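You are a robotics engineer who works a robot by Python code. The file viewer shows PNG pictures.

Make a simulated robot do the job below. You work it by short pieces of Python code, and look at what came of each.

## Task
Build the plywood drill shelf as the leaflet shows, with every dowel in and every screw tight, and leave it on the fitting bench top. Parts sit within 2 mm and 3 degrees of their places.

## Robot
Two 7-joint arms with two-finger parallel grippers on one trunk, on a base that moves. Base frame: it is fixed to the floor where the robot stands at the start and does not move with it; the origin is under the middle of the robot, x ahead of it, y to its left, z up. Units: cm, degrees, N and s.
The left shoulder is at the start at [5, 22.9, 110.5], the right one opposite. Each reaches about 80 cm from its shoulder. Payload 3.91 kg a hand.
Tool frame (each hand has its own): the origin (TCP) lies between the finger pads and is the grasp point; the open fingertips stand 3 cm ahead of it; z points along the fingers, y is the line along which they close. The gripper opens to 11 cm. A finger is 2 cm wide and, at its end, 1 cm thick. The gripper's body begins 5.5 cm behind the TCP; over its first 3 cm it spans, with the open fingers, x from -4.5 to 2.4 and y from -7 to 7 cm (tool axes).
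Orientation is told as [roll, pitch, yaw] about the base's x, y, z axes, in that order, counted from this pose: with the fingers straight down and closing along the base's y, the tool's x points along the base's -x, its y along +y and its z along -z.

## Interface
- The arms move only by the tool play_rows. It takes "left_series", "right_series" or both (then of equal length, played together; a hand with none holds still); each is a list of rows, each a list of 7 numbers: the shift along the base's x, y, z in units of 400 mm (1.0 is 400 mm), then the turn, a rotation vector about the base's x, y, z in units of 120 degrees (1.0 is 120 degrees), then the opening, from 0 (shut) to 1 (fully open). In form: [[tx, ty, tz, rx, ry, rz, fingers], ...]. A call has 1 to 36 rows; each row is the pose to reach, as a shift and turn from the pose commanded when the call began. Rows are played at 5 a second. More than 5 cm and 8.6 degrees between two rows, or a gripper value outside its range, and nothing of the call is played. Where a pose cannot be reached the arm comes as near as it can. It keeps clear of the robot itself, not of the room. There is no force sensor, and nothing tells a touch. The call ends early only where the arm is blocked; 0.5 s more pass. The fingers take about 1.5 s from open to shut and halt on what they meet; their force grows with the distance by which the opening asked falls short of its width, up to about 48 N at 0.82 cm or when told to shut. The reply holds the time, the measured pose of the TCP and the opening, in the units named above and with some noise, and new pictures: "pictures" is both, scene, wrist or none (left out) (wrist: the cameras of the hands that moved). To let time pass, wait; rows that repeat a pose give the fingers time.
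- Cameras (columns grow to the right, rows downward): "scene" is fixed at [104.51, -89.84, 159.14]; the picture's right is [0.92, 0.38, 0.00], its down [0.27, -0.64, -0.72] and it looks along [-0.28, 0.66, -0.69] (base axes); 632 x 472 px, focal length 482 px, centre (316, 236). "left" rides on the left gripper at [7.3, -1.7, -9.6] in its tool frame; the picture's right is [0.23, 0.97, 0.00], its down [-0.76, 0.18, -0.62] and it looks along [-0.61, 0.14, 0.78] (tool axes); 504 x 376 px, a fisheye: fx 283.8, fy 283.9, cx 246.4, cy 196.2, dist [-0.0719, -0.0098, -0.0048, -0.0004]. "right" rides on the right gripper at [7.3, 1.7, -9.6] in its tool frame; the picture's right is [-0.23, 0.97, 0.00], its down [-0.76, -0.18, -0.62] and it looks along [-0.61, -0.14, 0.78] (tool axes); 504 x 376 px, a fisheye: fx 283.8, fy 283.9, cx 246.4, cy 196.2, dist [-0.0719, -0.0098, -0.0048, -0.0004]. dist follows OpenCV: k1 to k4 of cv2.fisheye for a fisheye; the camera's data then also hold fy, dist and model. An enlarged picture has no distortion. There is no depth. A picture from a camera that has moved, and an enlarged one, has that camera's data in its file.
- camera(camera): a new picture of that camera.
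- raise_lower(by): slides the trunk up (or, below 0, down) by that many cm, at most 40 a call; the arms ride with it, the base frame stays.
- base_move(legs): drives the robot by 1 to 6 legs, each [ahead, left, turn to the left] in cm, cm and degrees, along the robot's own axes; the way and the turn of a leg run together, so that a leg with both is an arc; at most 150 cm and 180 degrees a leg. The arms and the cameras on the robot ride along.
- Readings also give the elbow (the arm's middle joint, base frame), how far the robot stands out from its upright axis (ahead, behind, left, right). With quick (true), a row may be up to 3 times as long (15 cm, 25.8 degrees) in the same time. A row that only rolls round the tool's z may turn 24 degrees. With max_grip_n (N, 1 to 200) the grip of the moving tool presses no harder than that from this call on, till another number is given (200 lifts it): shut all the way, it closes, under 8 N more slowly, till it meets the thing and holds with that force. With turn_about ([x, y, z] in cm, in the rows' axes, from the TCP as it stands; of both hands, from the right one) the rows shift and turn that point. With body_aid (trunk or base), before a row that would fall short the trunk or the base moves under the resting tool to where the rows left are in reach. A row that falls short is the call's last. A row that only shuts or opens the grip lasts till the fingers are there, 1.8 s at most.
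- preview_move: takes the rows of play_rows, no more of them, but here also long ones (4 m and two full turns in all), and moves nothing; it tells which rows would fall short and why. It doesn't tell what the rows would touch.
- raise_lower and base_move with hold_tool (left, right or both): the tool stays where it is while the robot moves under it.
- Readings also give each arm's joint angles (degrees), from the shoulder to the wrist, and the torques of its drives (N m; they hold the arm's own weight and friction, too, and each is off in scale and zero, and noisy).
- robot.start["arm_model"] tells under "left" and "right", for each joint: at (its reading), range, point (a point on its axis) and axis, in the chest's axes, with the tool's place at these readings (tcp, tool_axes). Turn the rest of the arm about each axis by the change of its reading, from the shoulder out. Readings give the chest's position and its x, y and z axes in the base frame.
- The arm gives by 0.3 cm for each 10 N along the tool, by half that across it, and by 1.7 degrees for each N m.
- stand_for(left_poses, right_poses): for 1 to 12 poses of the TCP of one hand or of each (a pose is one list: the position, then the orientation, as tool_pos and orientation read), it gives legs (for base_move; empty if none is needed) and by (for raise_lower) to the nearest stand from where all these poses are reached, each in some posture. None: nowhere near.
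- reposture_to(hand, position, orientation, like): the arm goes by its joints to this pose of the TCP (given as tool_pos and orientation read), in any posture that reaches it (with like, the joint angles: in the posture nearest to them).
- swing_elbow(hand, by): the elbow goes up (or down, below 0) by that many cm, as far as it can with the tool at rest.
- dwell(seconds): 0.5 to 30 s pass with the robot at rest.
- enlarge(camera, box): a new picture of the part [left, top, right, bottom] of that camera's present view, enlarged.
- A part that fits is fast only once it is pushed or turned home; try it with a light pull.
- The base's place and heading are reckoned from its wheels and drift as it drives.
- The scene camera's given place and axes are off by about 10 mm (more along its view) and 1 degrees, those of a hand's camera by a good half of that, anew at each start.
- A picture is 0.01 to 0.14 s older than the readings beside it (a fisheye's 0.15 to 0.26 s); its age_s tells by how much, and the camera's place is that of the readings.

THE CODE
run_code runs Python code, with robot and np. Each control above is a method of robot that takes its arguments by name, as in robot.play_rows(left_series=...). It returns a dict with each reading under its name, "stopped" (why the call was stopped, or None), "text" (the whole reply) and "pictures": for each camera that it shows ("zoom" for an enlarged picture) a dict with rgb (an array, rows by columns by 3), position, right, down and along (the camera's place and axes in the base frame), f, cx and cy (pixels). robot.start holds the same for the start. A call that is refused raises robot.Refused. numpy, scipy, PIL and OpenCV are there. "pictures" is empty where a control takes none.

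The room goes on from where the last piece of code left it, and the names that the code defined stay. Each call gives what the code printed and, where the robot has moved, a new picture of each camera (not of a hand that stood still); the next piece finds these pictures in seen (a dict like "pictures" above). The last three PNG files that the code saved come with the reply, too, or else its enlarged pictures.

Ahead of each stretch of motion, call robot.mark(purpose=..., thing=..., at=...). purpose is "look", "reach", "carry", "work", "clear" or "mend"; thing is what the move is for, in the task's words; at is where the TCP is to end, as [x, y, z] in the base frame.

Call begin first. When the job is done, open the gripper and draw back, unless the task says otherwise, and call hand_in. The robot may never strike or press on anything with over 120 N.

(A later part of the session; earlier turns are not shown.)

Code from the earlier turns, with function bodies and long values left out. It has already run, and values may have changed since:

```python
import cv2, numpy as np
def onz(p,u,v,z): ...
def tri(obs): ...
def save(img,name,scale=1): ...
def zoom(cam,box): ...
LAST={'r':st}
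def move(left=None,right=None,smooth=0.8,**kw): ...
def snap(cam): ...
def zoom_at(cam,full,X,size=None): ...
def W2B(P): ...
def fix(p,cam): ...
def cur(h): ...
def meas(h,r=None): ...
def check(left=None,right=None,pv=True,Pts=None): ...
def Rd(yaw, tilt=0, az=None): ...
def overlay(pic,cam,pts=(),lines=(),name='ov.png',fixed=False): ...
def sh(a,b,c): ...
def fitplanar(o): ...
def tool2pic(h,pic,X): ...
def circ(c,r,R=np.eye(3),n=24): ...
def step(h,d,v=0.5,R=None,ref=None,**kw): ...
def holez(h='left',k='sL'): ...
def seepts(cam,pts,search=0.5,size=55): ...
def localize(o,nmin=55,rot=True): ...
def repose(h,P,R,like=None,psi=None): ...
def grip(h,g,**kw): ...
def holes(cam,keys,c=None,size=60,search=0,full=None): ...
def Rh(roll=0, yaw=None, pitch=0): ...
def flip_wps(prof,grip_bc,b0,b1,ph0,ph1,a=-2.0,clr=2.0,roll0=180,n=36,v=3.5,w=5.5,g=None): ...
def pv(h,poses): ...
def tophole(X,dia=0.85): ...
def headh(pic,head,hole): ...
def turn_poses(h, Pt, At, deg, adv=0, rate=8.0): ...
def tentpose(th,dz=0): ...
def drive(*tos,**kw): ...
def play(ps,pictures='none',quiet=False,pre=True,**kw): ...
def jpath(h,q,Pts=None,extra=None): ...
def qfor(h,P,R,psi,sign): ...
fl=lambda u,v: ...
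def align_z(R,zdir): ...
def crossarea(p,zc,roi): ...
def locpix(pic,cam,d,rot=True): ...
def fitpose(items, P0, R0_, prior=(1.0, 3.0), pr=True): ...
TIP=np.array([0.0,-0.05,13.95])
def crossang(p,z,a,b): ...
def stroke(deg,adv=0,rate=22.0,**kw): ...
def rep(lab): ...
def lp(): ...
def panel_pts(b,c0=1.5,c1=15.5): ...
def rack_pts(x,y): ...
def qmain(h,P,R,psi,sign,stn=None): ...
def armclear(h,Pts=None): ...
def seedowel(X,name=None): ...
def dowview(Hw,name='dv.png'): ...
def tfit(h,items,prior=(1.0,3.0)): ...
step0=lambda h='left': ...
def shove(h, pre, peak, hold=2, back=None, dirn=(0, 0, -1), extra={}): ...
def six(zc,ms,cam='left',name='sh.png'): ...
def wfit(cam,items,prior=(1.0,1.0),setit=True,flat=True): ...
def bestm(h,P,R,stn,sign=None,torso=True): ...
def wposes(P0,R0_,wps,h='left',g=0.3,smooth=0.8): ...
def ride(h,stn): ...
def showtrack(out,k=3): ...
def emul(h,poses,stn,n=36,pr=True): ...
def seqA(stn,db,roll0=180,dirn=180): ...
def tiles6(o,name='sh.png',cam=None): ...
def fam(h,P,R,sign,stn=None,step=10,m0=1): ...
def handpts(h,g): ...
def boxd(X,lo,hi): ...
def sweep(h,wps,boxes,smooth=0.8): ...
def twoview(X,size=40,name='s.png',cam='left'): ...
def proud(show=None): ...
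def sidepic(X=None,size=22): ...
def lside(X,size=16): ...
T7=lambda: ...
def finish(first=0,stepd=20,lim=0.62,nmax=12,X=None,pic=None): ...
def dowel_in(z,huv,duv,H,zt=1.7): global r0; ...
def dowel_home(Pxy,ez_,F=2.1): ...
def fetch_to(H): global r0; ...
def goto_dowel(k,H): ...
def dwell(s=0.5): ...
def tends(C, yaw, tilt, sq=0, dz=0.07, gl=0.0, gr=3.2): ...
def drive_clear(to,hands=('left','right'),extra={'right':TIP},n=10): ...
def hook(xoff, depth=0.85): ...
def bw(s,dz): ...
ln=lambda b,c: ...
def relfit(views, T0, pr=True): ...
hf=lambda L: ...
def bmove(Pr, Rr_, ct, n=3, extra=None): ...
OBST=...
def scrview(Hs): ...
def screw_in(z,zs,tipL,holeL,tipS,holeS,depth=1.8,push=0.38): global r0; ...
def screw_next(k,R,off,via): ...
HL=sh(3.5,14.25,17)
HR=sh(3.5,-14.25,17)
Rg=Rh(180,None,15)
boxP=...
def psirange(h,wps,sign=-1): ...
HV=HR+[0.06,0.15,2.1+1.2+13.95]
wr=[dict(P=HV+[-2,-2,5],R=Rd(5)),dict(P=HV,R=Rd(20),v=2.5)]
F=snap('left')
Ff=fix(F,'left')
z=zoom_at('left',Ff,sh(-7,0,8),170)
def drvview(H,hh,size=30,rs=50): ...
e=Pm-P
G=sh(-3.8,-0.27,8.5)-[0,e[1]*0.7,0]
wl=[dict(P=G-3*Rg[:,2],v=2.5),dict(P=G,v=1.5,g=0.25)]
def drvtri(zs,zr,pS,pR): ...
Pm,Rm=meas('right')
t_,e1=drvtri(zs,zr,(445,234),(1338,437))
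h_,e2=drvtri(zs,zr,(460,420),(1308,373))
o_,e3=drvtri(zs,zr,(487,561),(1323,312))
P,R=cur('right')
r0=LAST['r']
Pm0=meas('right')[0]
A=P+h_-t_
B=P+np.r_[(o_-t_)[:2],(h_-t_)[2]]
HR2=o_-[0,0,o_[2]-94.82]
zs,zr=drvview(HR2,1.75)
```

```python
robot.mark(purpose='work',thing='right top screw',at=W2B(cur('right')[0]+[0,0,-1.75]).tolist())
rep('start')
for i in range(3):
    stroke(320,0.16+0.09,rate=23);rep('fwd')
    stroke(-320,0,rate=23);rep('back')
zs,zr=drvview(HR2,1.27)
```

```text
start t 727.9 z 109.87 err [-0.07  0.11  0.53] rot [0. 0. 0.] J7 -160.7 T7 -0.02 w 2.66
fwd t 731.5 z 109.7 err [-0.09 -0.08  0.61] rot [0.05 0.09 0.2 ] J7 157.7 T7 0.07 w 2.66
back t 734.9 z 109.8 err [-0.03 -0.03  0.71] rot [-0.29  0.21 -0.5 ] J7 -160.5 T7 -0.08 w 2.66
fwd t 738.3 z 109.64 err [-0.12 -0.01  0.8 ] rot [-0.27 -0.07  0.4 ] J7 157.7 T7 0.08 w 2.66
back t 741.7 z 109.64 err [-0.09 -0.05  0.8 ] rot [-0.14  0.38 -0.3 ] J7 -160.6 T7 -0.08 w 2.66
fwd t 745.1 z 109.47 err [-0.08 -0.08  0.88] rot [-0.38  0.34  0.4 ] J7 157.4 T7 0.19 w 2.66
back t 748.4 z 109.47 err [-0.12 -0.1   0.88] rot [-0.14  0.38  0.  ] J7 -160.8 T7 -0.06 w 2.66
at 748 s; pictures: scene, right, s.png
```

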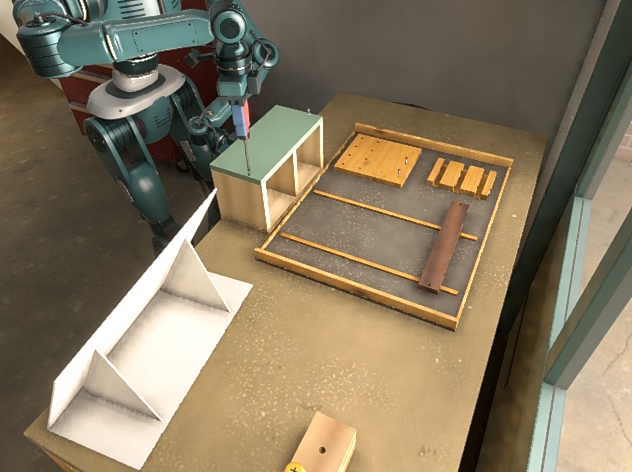

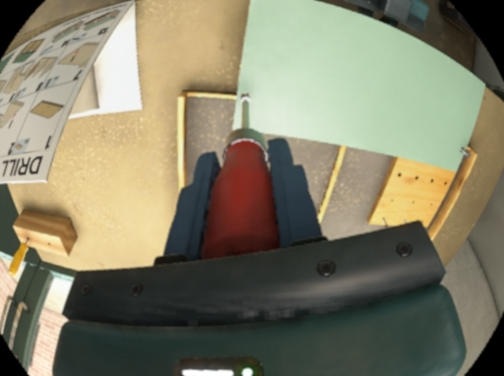

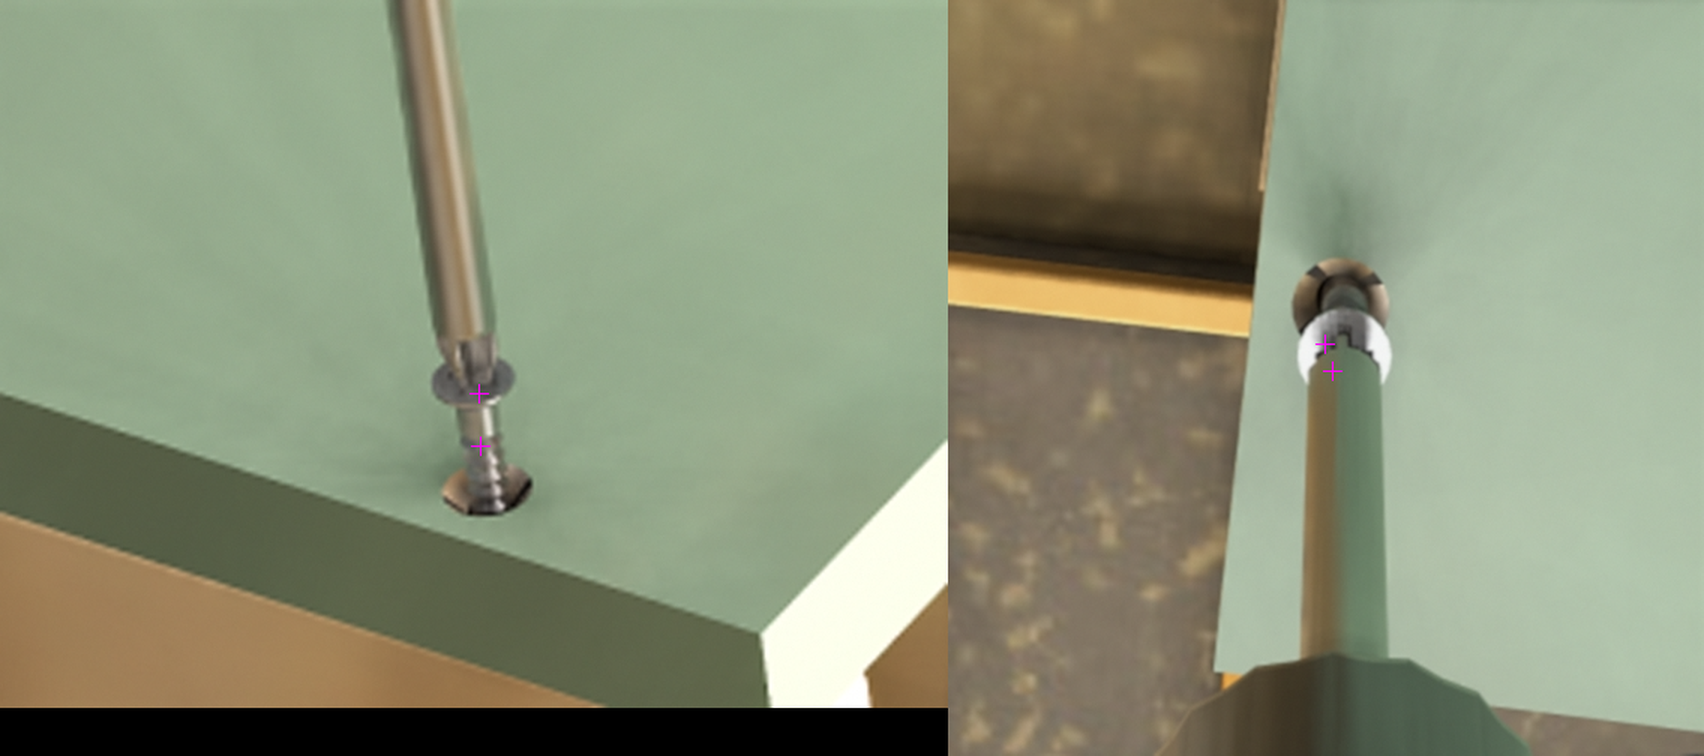

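```python
def strokes(n,extra=0.09):
    for i in range(n):
        z0=meas('right')[0][2]
        stroke(320,0.16+extra,rate=23);rep('fwd')
        dz=z0-meas('right')[0][2];t7=T7()
        stroke(-320,0,rate=23)
        if dz<0.07 or t7>0.55: print('halt',dz,t7);break
    rep('end')
strokes(7)
zs,zr=drvview(HR2,0.2,size=22,rs=36)
```

```text
fwd t 751.9 z 109.25 err [-0.03 -0.03  0.91] rot [-0.52  0.3   0.3 ] J7 158.1 T7 0.17 w 2.66
fwd t 758.8 z 109.13 err [-0.04 -0.07  1.04] rot [-0.66  0.26  0.6 ] J7 157.8 T7 0.18 w 2.66
fwd t 765.4 z 108.98 err [-0.15 -0.02  1.14] rot [-0.4   0.11  0.7 ] J7 157.7 T7 0.17 w 2.66
fwd t 772.3 z 108.83 err [-0.02 -0.    1.24] rot [-0.42  0.47  0.5 ] J7 157.5 T7 0.1 w 2.66
fwd t 779.2 z 108.71 err [-0.05 -0.07  1.37] rot [-0.34  0.42  0.8 ] J7 157.4 T7 0.32 w 2.67
fwd t 785.9 z 108.56 err [ 0.   -0.03  1.47] rot [-0.61  0.35  0.8 ] J7 157.5 T7 0.37 w 2.67
fwd t 792.7 z 108.48 err [-0.31 -0.1   1.64] rot [-0.3   0.28  0.9 ] J7 157.5 T7 0.39 w 2.67
end t 796.1 z 108.43 err [ 0.12 -0.02  1.59] rot [-0.29  0.21 -0.2 ] J7 -160.6 T7 -0.11 w 2.66
at 796 s; pictures: scene, right, s.png
```

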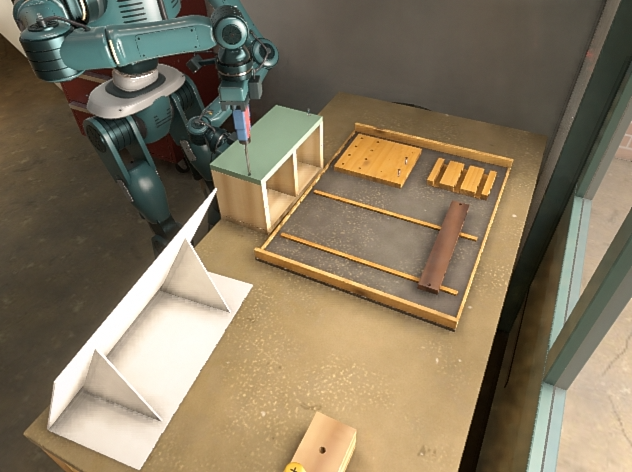

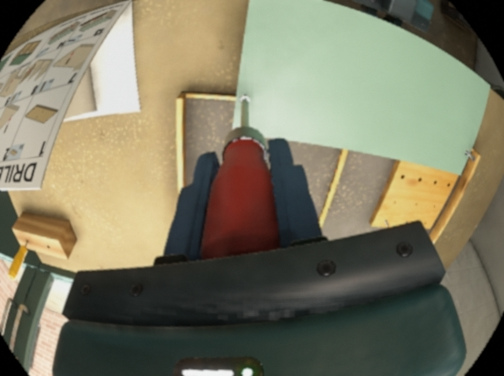

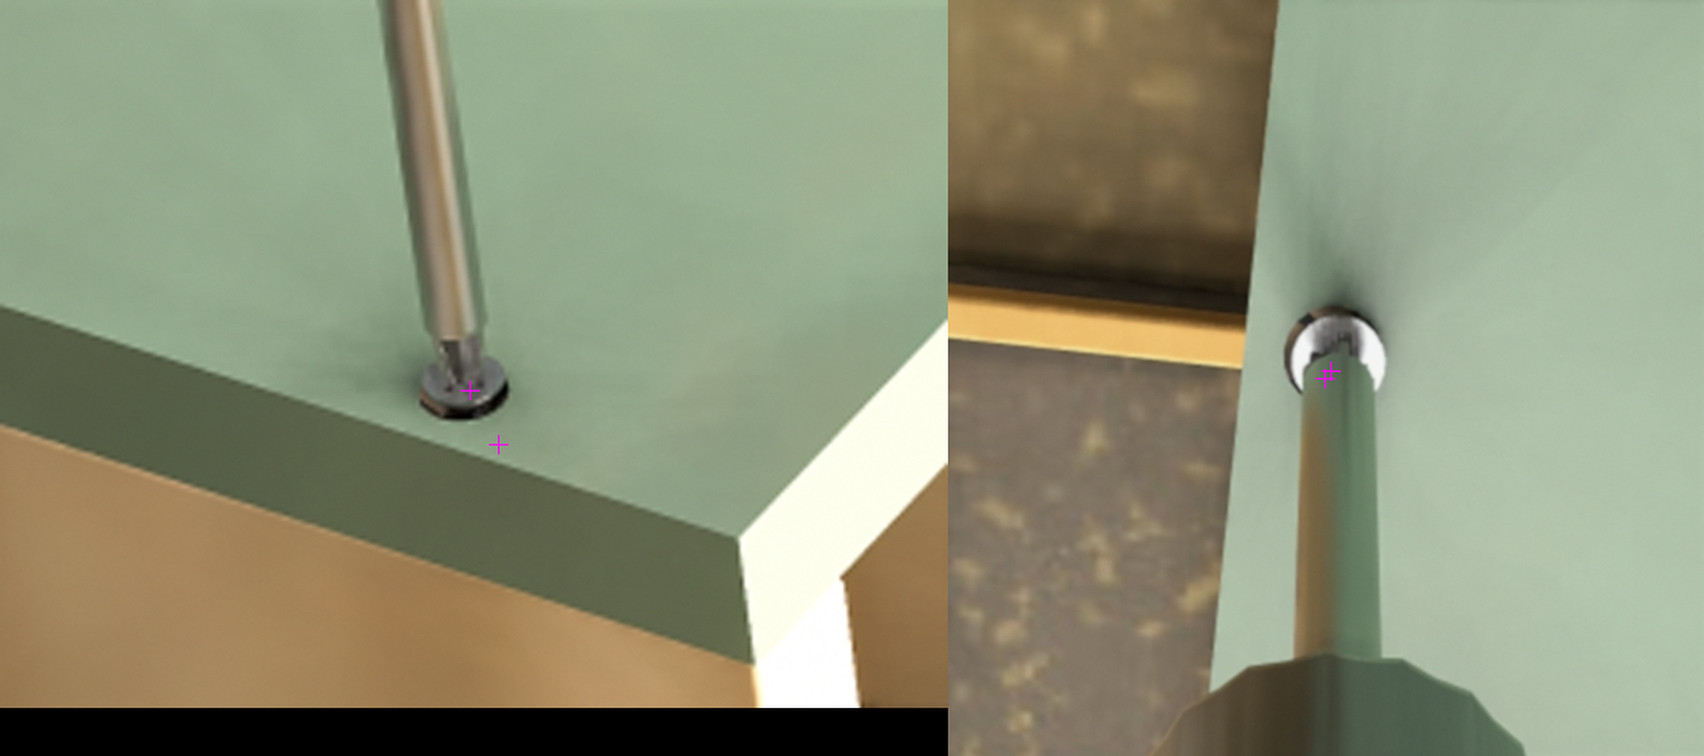

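```python
finish(first=240,nmax=16)
zs,zr=drvview(HR2,0.0,size=22,rs=36)
```

```text
fwd t 800.0 z 108.31 err [-0.02 -0.02  1.59] rot [-0.67  0.29  0.7 ] J7 78.3 T7 0.4 w 2.66
step t 801.1 z 108.31 err [-0.14 -0.07  1.59] rot [-0.48 -0.17  0.8 ] J7 98.4 T7 0.37 w 2.67
step t 802.3 z 108.3 err [-0.1  -0.07  1.59] rot [-0.33  0.14  0.9 ] J7 117.9 T7 0.39 w 2.67
step t 803.4 z 108.39 err [-0.07  0.02  1.68] rot [-0.41 -0.03  0.9 ] J7 137.9 T7 0.37 w 2.67
step t 804.4 z 108.22 err [-0.03  0.08  1.52] rot [-0.45  0.02  1.1 ] J7 157.6 T7 0.33 w 2.67
step t 807.4 z 108.37 err [-0.12  0.07  1.67] rot [-0.37 -0.17  1.1 ] J7 28.1 T7 0.27 w 2.67
step t 808.5 z 108.21 err [-0.12 -0.04  1.52] rot [-0.53 -0.12  1.8 ] J7 47.4 T7 0.84 w 2.69
at 808 s; pictures: scene, right, s.png
```

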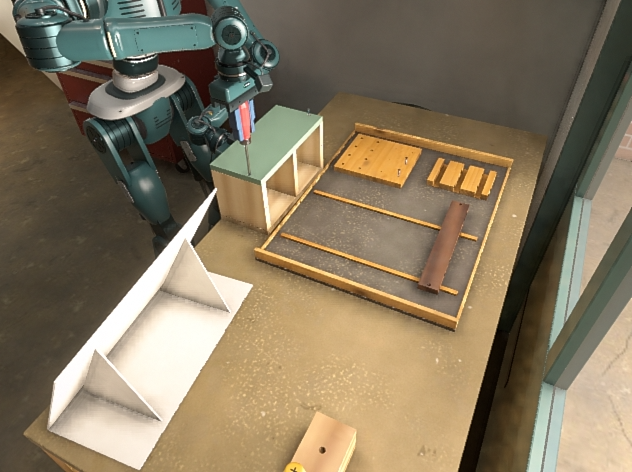

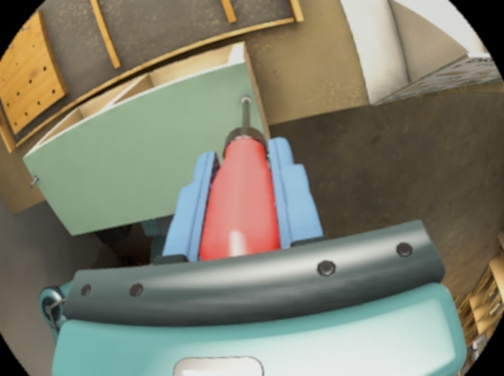

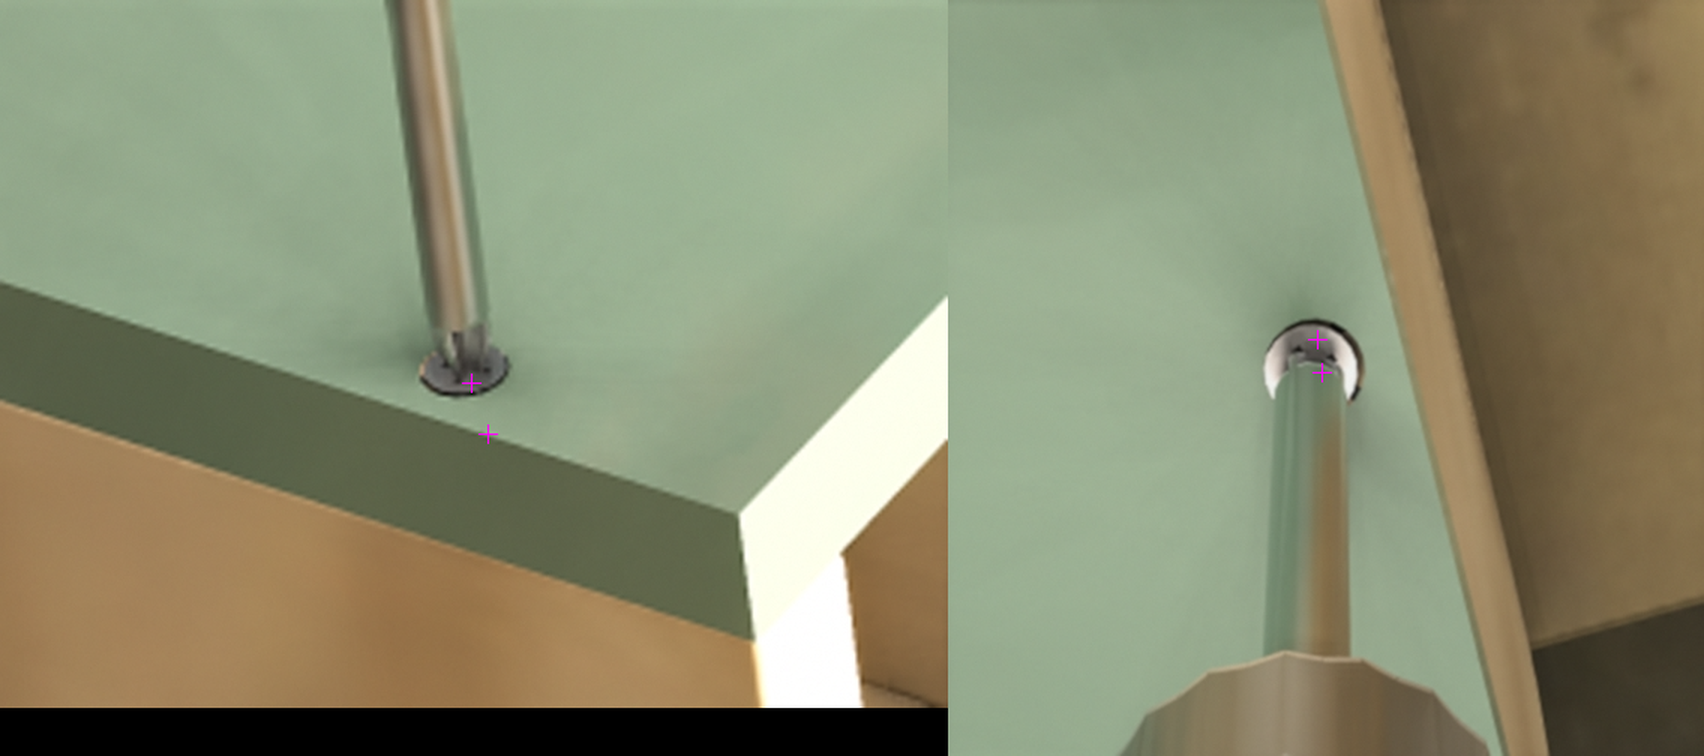

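```python
stroke(-2,0,rate=10)
P,R=cur('right');HL2=HL+[-0.05,0,0];HV=HL2+[0.1,0.1,1.72+1.2+13.65]
for yw in (38,45):
    wr=[dict(P=P+[0,0,3.6],v=1.5),dict(P=P+[0.6,8,7],R=Rd(-115),w=22),dict(P=P+[1.2,18,8],R=Rd(-40),w=22),dict(P=HV+[0,-1,1.2],R=Rd(yw),w=22),dict(P=HV,v=1.2)]
    check(right=wr,Pts=OBST)
```

```text
right n 15 min margin 5.4 min clear 9.1 max jump 22 end q [100.0, -14.0, -92.0, 47.0, -80.0, 93.0, -167.0] E [ 38.1 -10.1 128.6] psi 82.0
every row is in reach
right n 16 min margin -1.4 min clear 9.1 max jump 21 end q [98.0, -14.0, -89.0, 47.0, -84.0, 94.0, -173.0] E [ 38.2 -10.1 127.8] psi 86.0
every row is in reach
at 809 s; pictures: scene
```

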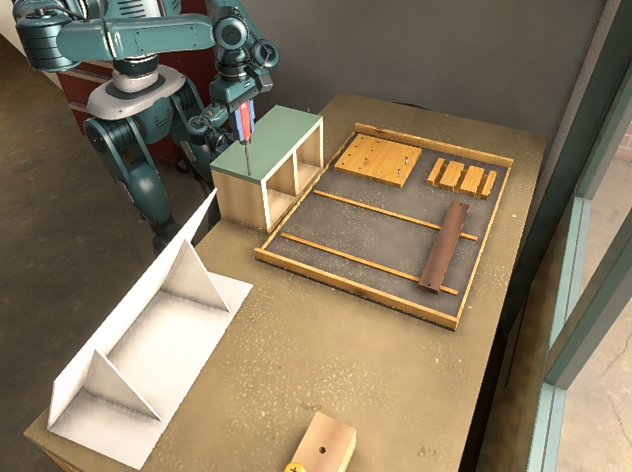

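```python
wr=[dict(P=P+[0,0,3.8],v=1.3),dict(P=P+[0.6,8,7],R=Rd(-115),w=16),dict(P=P+[1.2,18,8],R=Rd(-40),w=16),dict(P=HV+[0,-1,1.6],R=Rd(32),w=16),dict(P=HV,v=1.0)]
robot.mark(purpose='reach',thing='left top screw',at=W2B(HV).tolist())
move(right=wr,smooth=0.5,quick=True);dwell()
zs,zr=drvview(HL2,1.72)
```

```text
right [54.83, 7.97, 111.55] [0.0, -0.2, 25.7] w 2.63 err [-0.04 -0.1   0.16] [ 0.09 -0.18  0.  ] q [96.8, -14.1, -87.1, 48.5, -85.9, 95.0, -159.5]
at 814 s; pictures: scene, right, s.png
```

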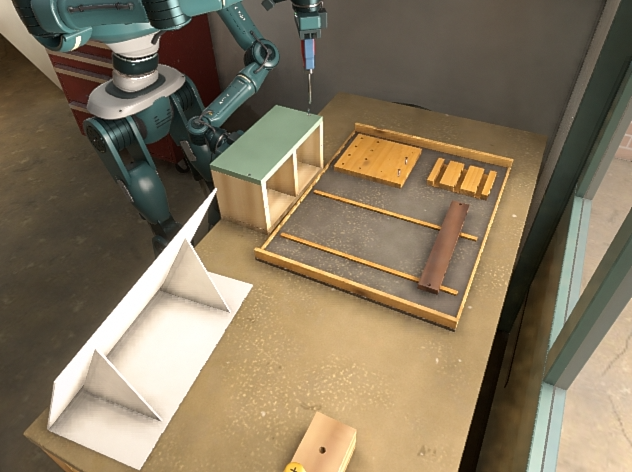

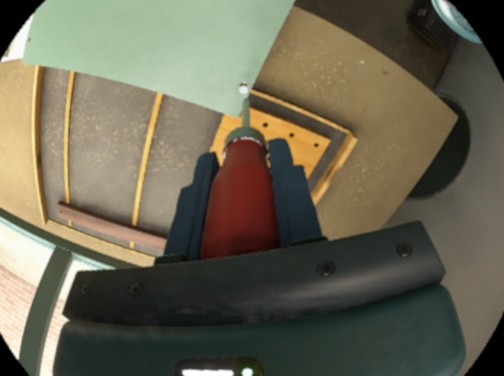

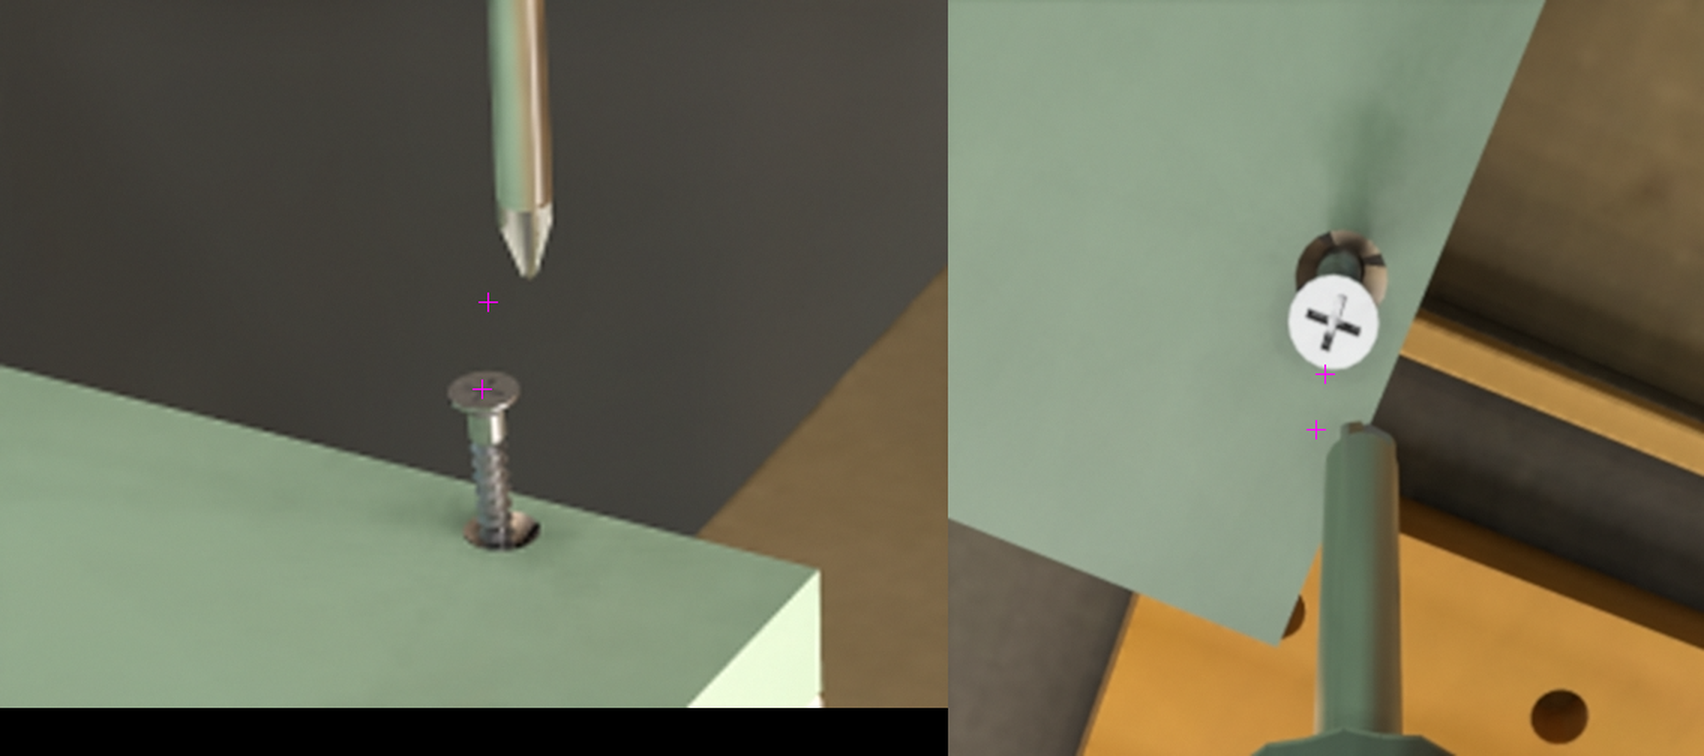

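```python
def drvrel(zs,zr,tip,head,hole,zh):
    sf=fix(zs,'scene');rf=fix(zr,'right');u=lambda p:((p[0]-948)/1.5,p[1]/1.5);s=lambda p:(p[0]/1.5,p[1]/1.5)
    a=onz(sf,*s(hole[0]),zh);b=onz(rf,*u(hole[1]),zh);sf=dict(sf);sf['position']=np.array(sf['position'])+b-a
    t_,e1=tri([(sf,*s(tip[0])),(rf,*u(tip[1]))]);h_,e2=tri([(sf,*s(head[0])),(rf,*u(head[1]))]);Pm,Rm=meas('right')
    print('arm-world',(b-a).round(2),'err',np.round(e1+e2,2),'tip in tool',Rm.T@(t_-Pm),'head-hole',h_-b,'head-tip',h_-t_);return t_,h_,b
t_,h_,o_=drvrel(zs,zr,((529,276),(1358,424)),((484,391),(1333,322)),((502,530),(1341,274)),94.82)
z=zoom('right',[170,60,340,260]);save(z['rgb'],'g.png',1.5)
```

```text
arm-world [-0.54 -0.02  0.  ] err [0.01 0.01 0.02 0.02] tip in tool [ 0.    0.32 13.76] head-hole [-0.09 -0.1   1.73] head-tip [-0.39 -0.37 -1.24]
at 814 s; pictures: g.png
```

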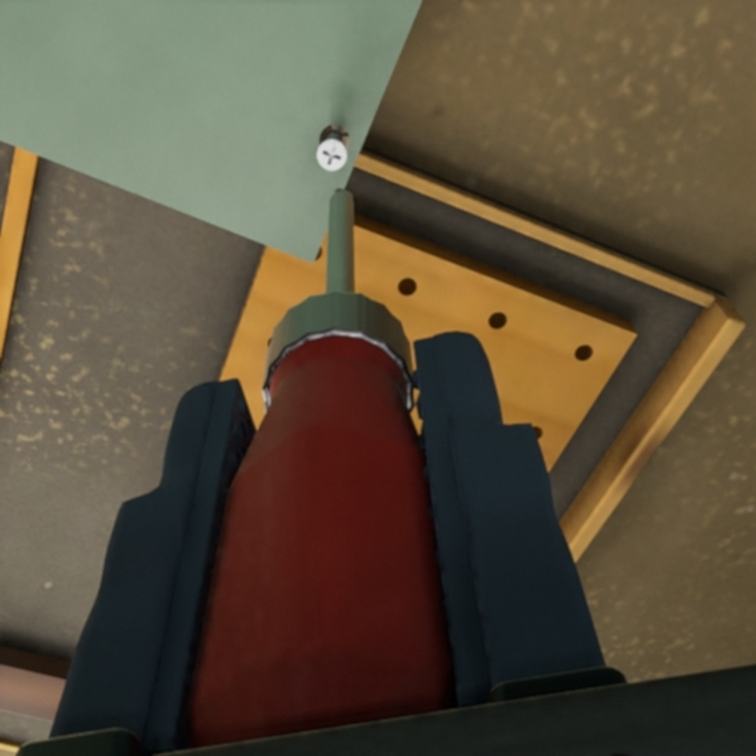

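```python
ECC=np.array([0,0.3,0.])
def stroke(deg,adv=0,rate=22.0,**kw):
    ps=turn_poses('right',ECC,[0,0,1],deg,adv,rate)
    try: return play({'right':ps},quiet=True,pre=False,**kw)
    except robot.Refused as e:
        return play({'right':ps},quiet=True,pre=False,quick=True,**kw)
def seat(t_,h_,o_,thing):
    global r0
    P,R=cur('right');r0=LAST['r'];Pm0=meas('right')[0]
    A=P+h_-t_;B=P+np.r_[(o_-t_)[:2],(h_-t_)[2]]
    robot.mark(purpose='work',thing=thing,at=W2B(B+[0,0,-2.0]).tolist())
    move(right=[dict(P=A+[0,0,0.35],v=0.6),dict(P=A+[0,0,-0.2],v=0.3),dict(P=B+[0,0,-0.3],v=0.3),dict(P=B+[0,0,-0.85],v=0.3)],smooth=0.2,quiet=True);dwell();step0('right')
    print('tip below head top',(Pm0[2]+(h_-t_)[2]-meas('right')[0][2]).round(2))
seat(t_,h_,o_,'left top screw')
zs,zr=drvview(HL2,1.72)
```

```text
cmd [ 57.97  11.86 109.3 ] meas [ 57.83  11.74 110.12] err [-0.14 -0.12  0.82] rot [ 0.11 -0.17  0.  ] F [  1.6   2.5 -14.3  -0.4   0.4   0. ]
tip below head top 0.2
at 816 s; pictures: scene, right, s.png
```

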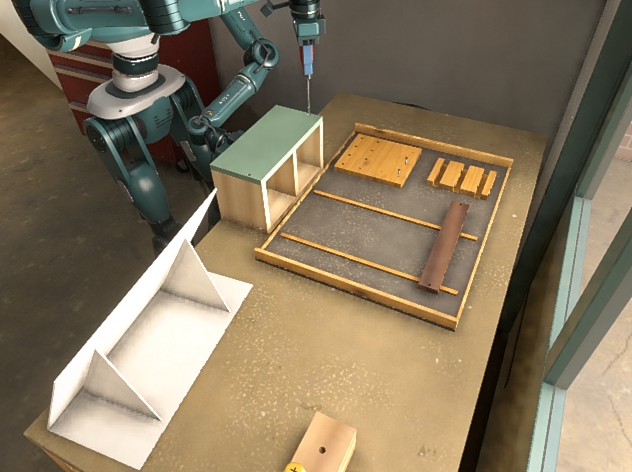

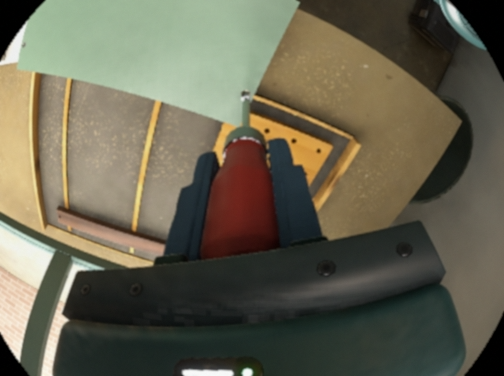

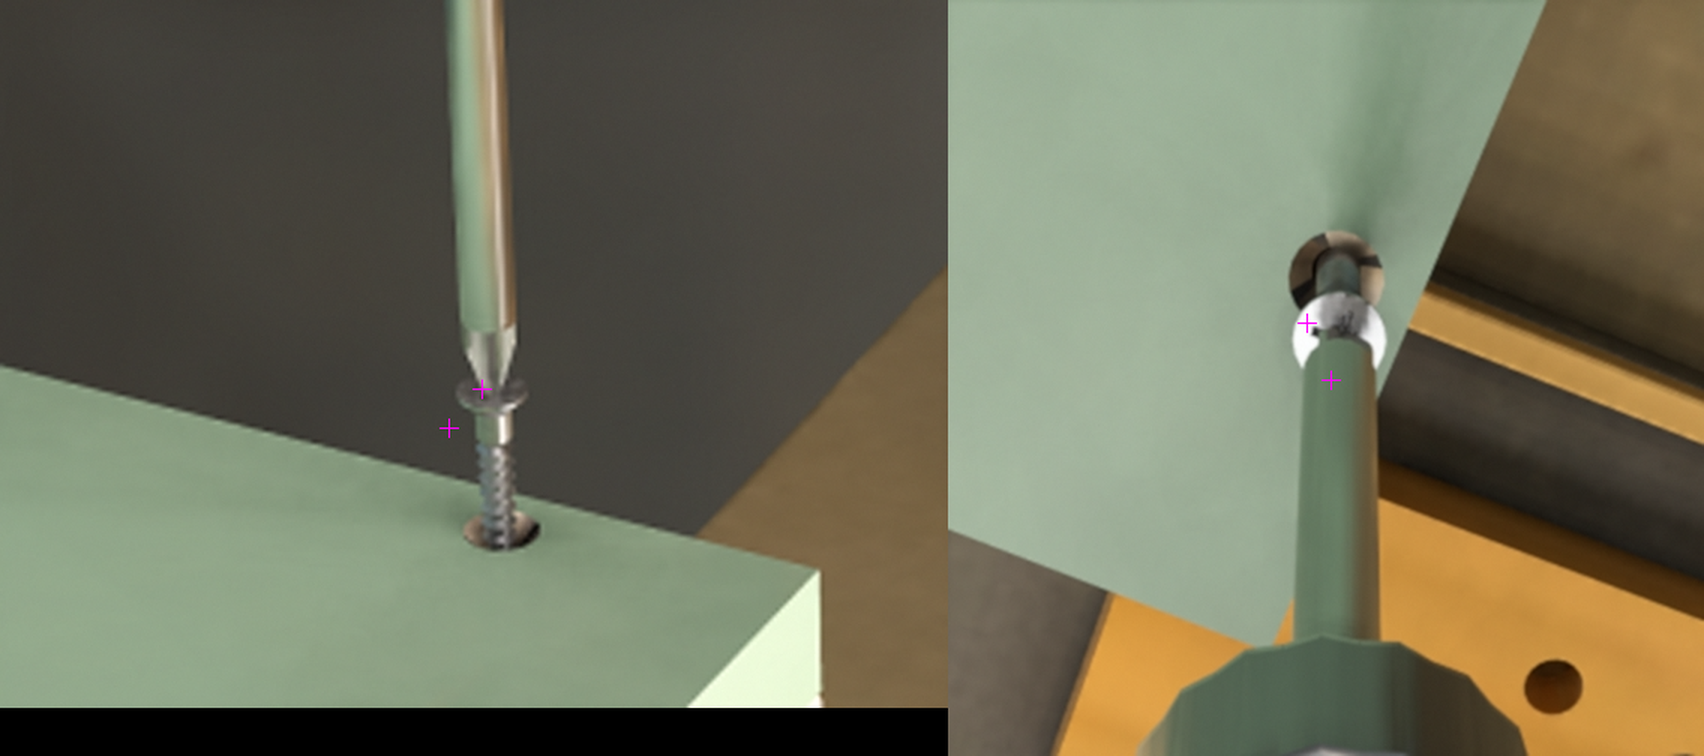

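```python
rep('start')
for i in range(3):
    stroke(320,0.16+0.06,rate=23);rep('fwd')
    stroke(-320,0,rate=23);rep('back')
zs,zr=drvview(HL2,1.3)
```

```text
start t 816.1 z 110.12 err [-0.14 -0.12  0.82] rot [ 0.11 -0.17  0.  ] J7 -158.3 T7 -0.07 w 2.63
fwd t 819.5 z 109.77 err [-0.08 -0.1   0.69] rot [-0.16 -0.16  0.3 ] J7 160.3 T7 0.04 w 2.63
back t 823.0 z 109.72 err [ 0.   -0.08  0.64] rot [ 0.24 -0.2  -0.2 ] J7 -158.2 T7 -0.07 w 2.63
fwd t 826.3 z 109.61 err [-0.09 -0.05  0.75] rot [-0.25 -0.13  0.2 ] J7 160.7 T7 0.11 w 2.63
back t 829.7 z 109.64 err [ 0.01 -0.05  0.78] rot [ 0.3  -0.29 -0.4 ] J7 -157.9 T7 -0.08 w 2.63
fwd t 833.1 z 109.51 err [-0.06 -0.02  0.87] rot [-0.38  0.12  0.  ] J7 160.5 T7 0.13 w 2.63
back t 836.6 z 109.47 err [-0.03  0.03  0.83] rot [ 0.21 -0.34 -0.5 ] J7 -157.8 T7 -0.08 w 2.63
at 837 s; pictures: scene, right, s.png
```

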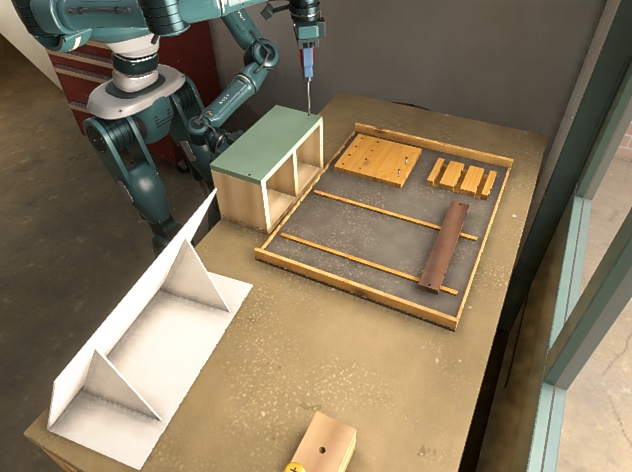

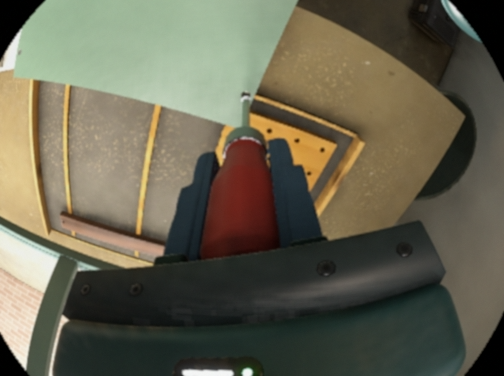

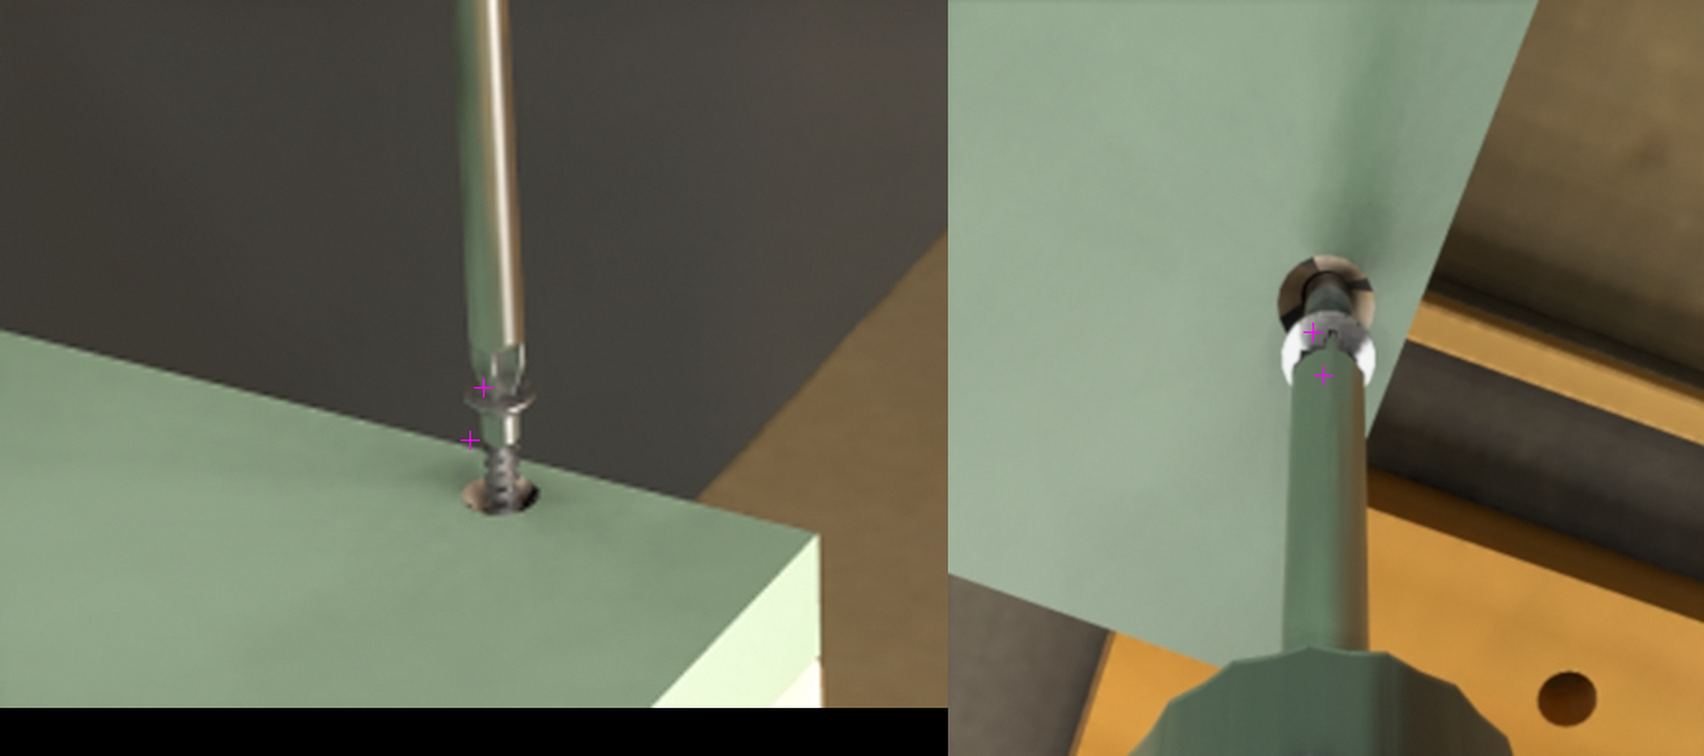

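```python
ECC=np.array([0,0.15,0.])
strokes(7,extra=0.095)
zs,zr=drvview(HL2,0.1,size=22,rs=36)
```

```text
fwd t 840.0 z 109.29 err [-0.16 -0.05  0.91] rot [-0.25 -0.45  0.5 ] J7 160.6 T7 0.15 w 2.63
fwd t 846.6 z 109.24 err [-0.13  0.03  1.11] rot [-0.19 -0.26  0.6 ] J7 160.5 T7 0.24 w 2.63
fwd t 853.3 z 108.99 err [-0.01  0.07  1.12] rot [-0.16 -0.16  0.6 ] J7 160.3 T7 0.2 w 2.63
fwd t 860.1 z 108.9 err [-0.06 -0.15  1.28] rot [ 0.03 -0.22  0.3 ] J7 160.7 T7 0.2 w 2.63
fwd t 866.8 z 108.68 err [-0.16 -0.05  1.32] rot [ 0.   -0.32  0.7 ] J7 160.6 T7 0.26 w 2.63
fwd t 873.8 z 108.45 err [-0.01 -0.1   1.34] rot [-0.09 -0.29  0.4 ] J7 160.6 T7 0.38 w 2.63
fwd t 880.6 z 108.4 err [-0.06 -0.08  1.55] rot [ 0.16 -0.16  0.7 ] J7 160.3 T7 0.37 w 2.63
end t 883.9 z 108.4 err [-0.16 -0.07  1.55] rot [ 0.26 -0.42 -0.3 ] J7 -157.9 T7 -0.09 w 2.63
at 884 s; pictures: scene, right, s.png
```

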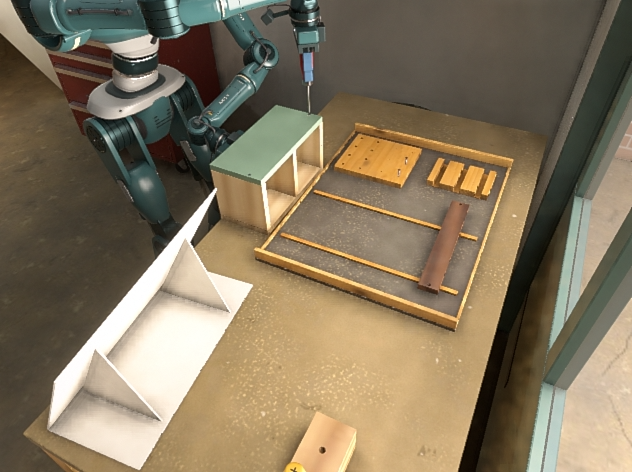

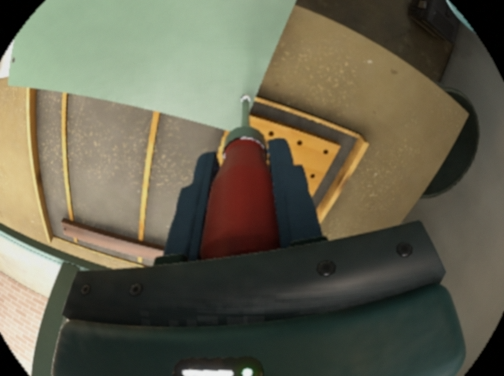

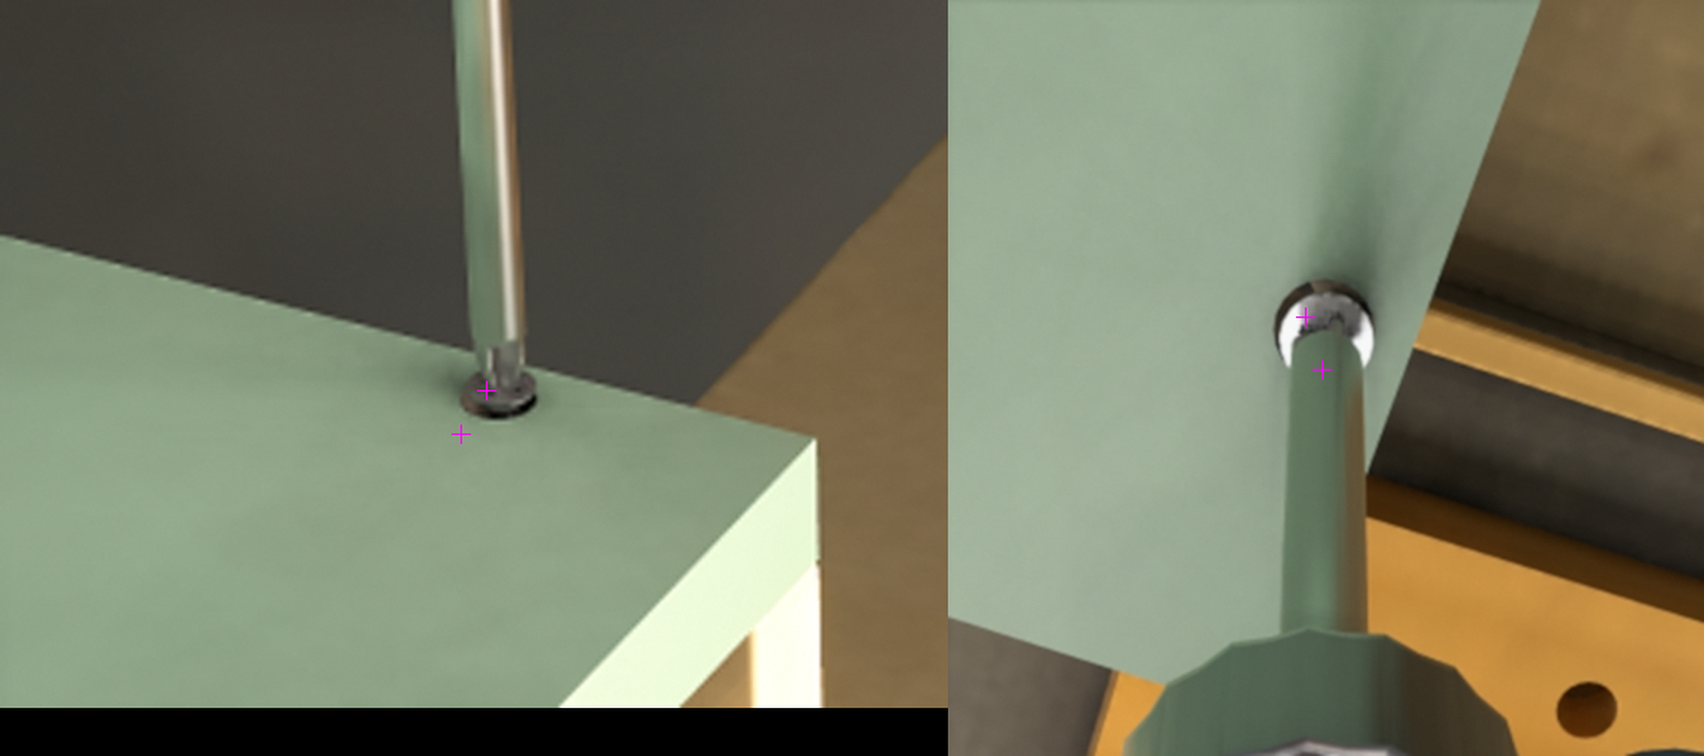

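```python
finish(first=150,nmax=18)
zs,zr=drvview(HL2,0.0,size=22,rs=36)
```

```text
fwd t 886.5 z 108.29 err [-0.11 -0.14  1.51] rot [-0.2  -1.02  0.5 ] J7 -7.7 T7 0.34 w 2.63
step t 887.5 z 108.28 err [-0.1  -0.13  1.51] rot [-0.54 -0.9   0.8 ] J7 11.7 T7 0.4 w 2.63
step t 888.4 z 108.28 err [-0.13 -0.1   1.51] rot [-0.53 -1.08  0.3 ] J7 32.0 T7 0.35 w 2.63
step t 889.5 z 108.29 err [-0.06 -0.1   1.53] rot [-0.58 -0.62  0.5 ] J7 51.4 T7 0.42 w 2.63
step t 890.5 z 108.28 err [-0.06 -0.09  1.52] rot [-0.37 -0.51  0.6 ] J7 71.0 T7 0.31 w 2.63
step t 891.5 z 108.24 err [-0.06 -0.13  1.49] rot [-0.38 -0.34  0.8 ] J7 90.5 T7 0.42 w 2.63
step t 892.5 z 108.23 err [-0.05 -0.12  1.48] rot [-0.31 -0.08  0.7 ] J7 110.3 T7 0.43 w 2.63
step t 893.5 z 108.32 err [-0.18 -0.04  1.58] rot [-0.09 -0.53  0.7 ] J7 131.0 T7 0.41 w 2.63
step t 894.5 z 108.31 err [-0.2   0.01  1.57] rot [-0.08 -0.59  0.8 ] J7 150.8 T7 0.42 w 2.63
step t 897.4 z 108.28 err [-0.09 -0.24  1.55] rot [-0.3  -0.66  0.3 ] J7 21.8 T7 0.37 w 2.63
step t 898.5 z 108.24 err [-0.01 -0.12  1.51] rot [-0.48 -0.62  0.8 ] J7 41.2 T7 0.38 w 2.63
step t 899.6 z 108.23 err [-0.07 -0.11  1.51] rot [-0.48 -0.64  1.6 ] J7 60.5 T7 0.71 w 2.63
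at 900 s; pictures: scene, right, s.png
```

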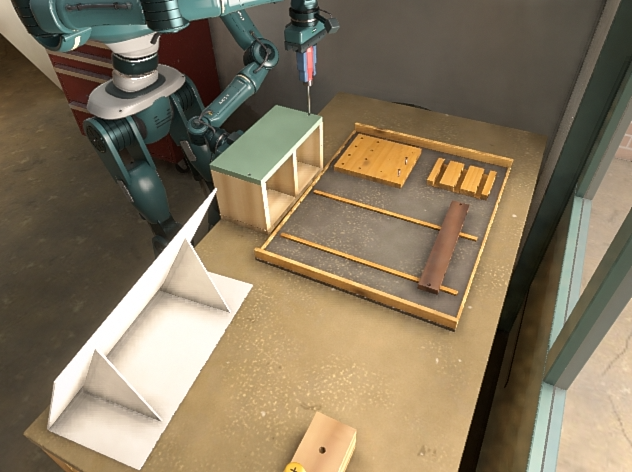

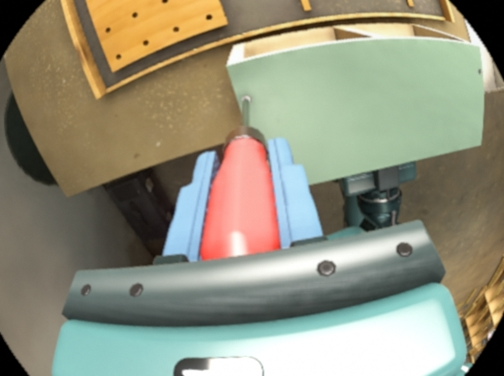

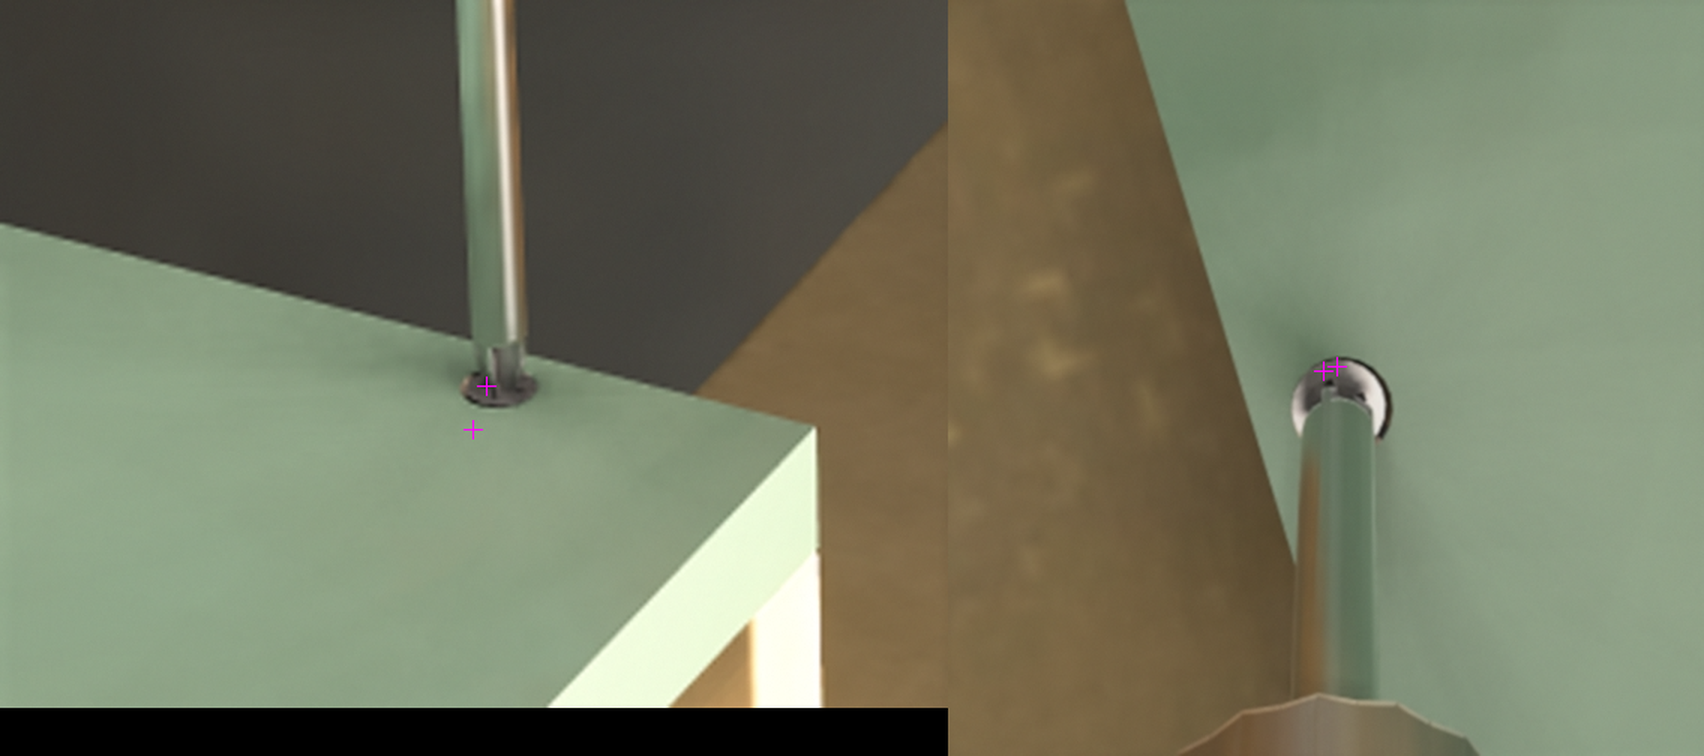

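```python
za=zoom('right',[225,75,265,115]);
stroke(4,0.0,rate=4);dwell();rep('snug')
ts=[robot.camera(camera='right')['right_joint torques'][6] for _ in range(5)] if 'right_joint torques' in robot.camera(camera='right') else None;print(ts)
zb=zoom('right',[225,75,265,115]);save(np.concatenate([za['rgb'],zb['rgb']],1),'g.png',1.5)
```

```text
snug t 900.7 z 108.23 err [-0.11 -0.1   1.51] rot [-0.65 -0.69  1.6 ] J7 64.5 T7 0.79 w 2.64
None
at 901 s; pictures: scene, right, g.png
```

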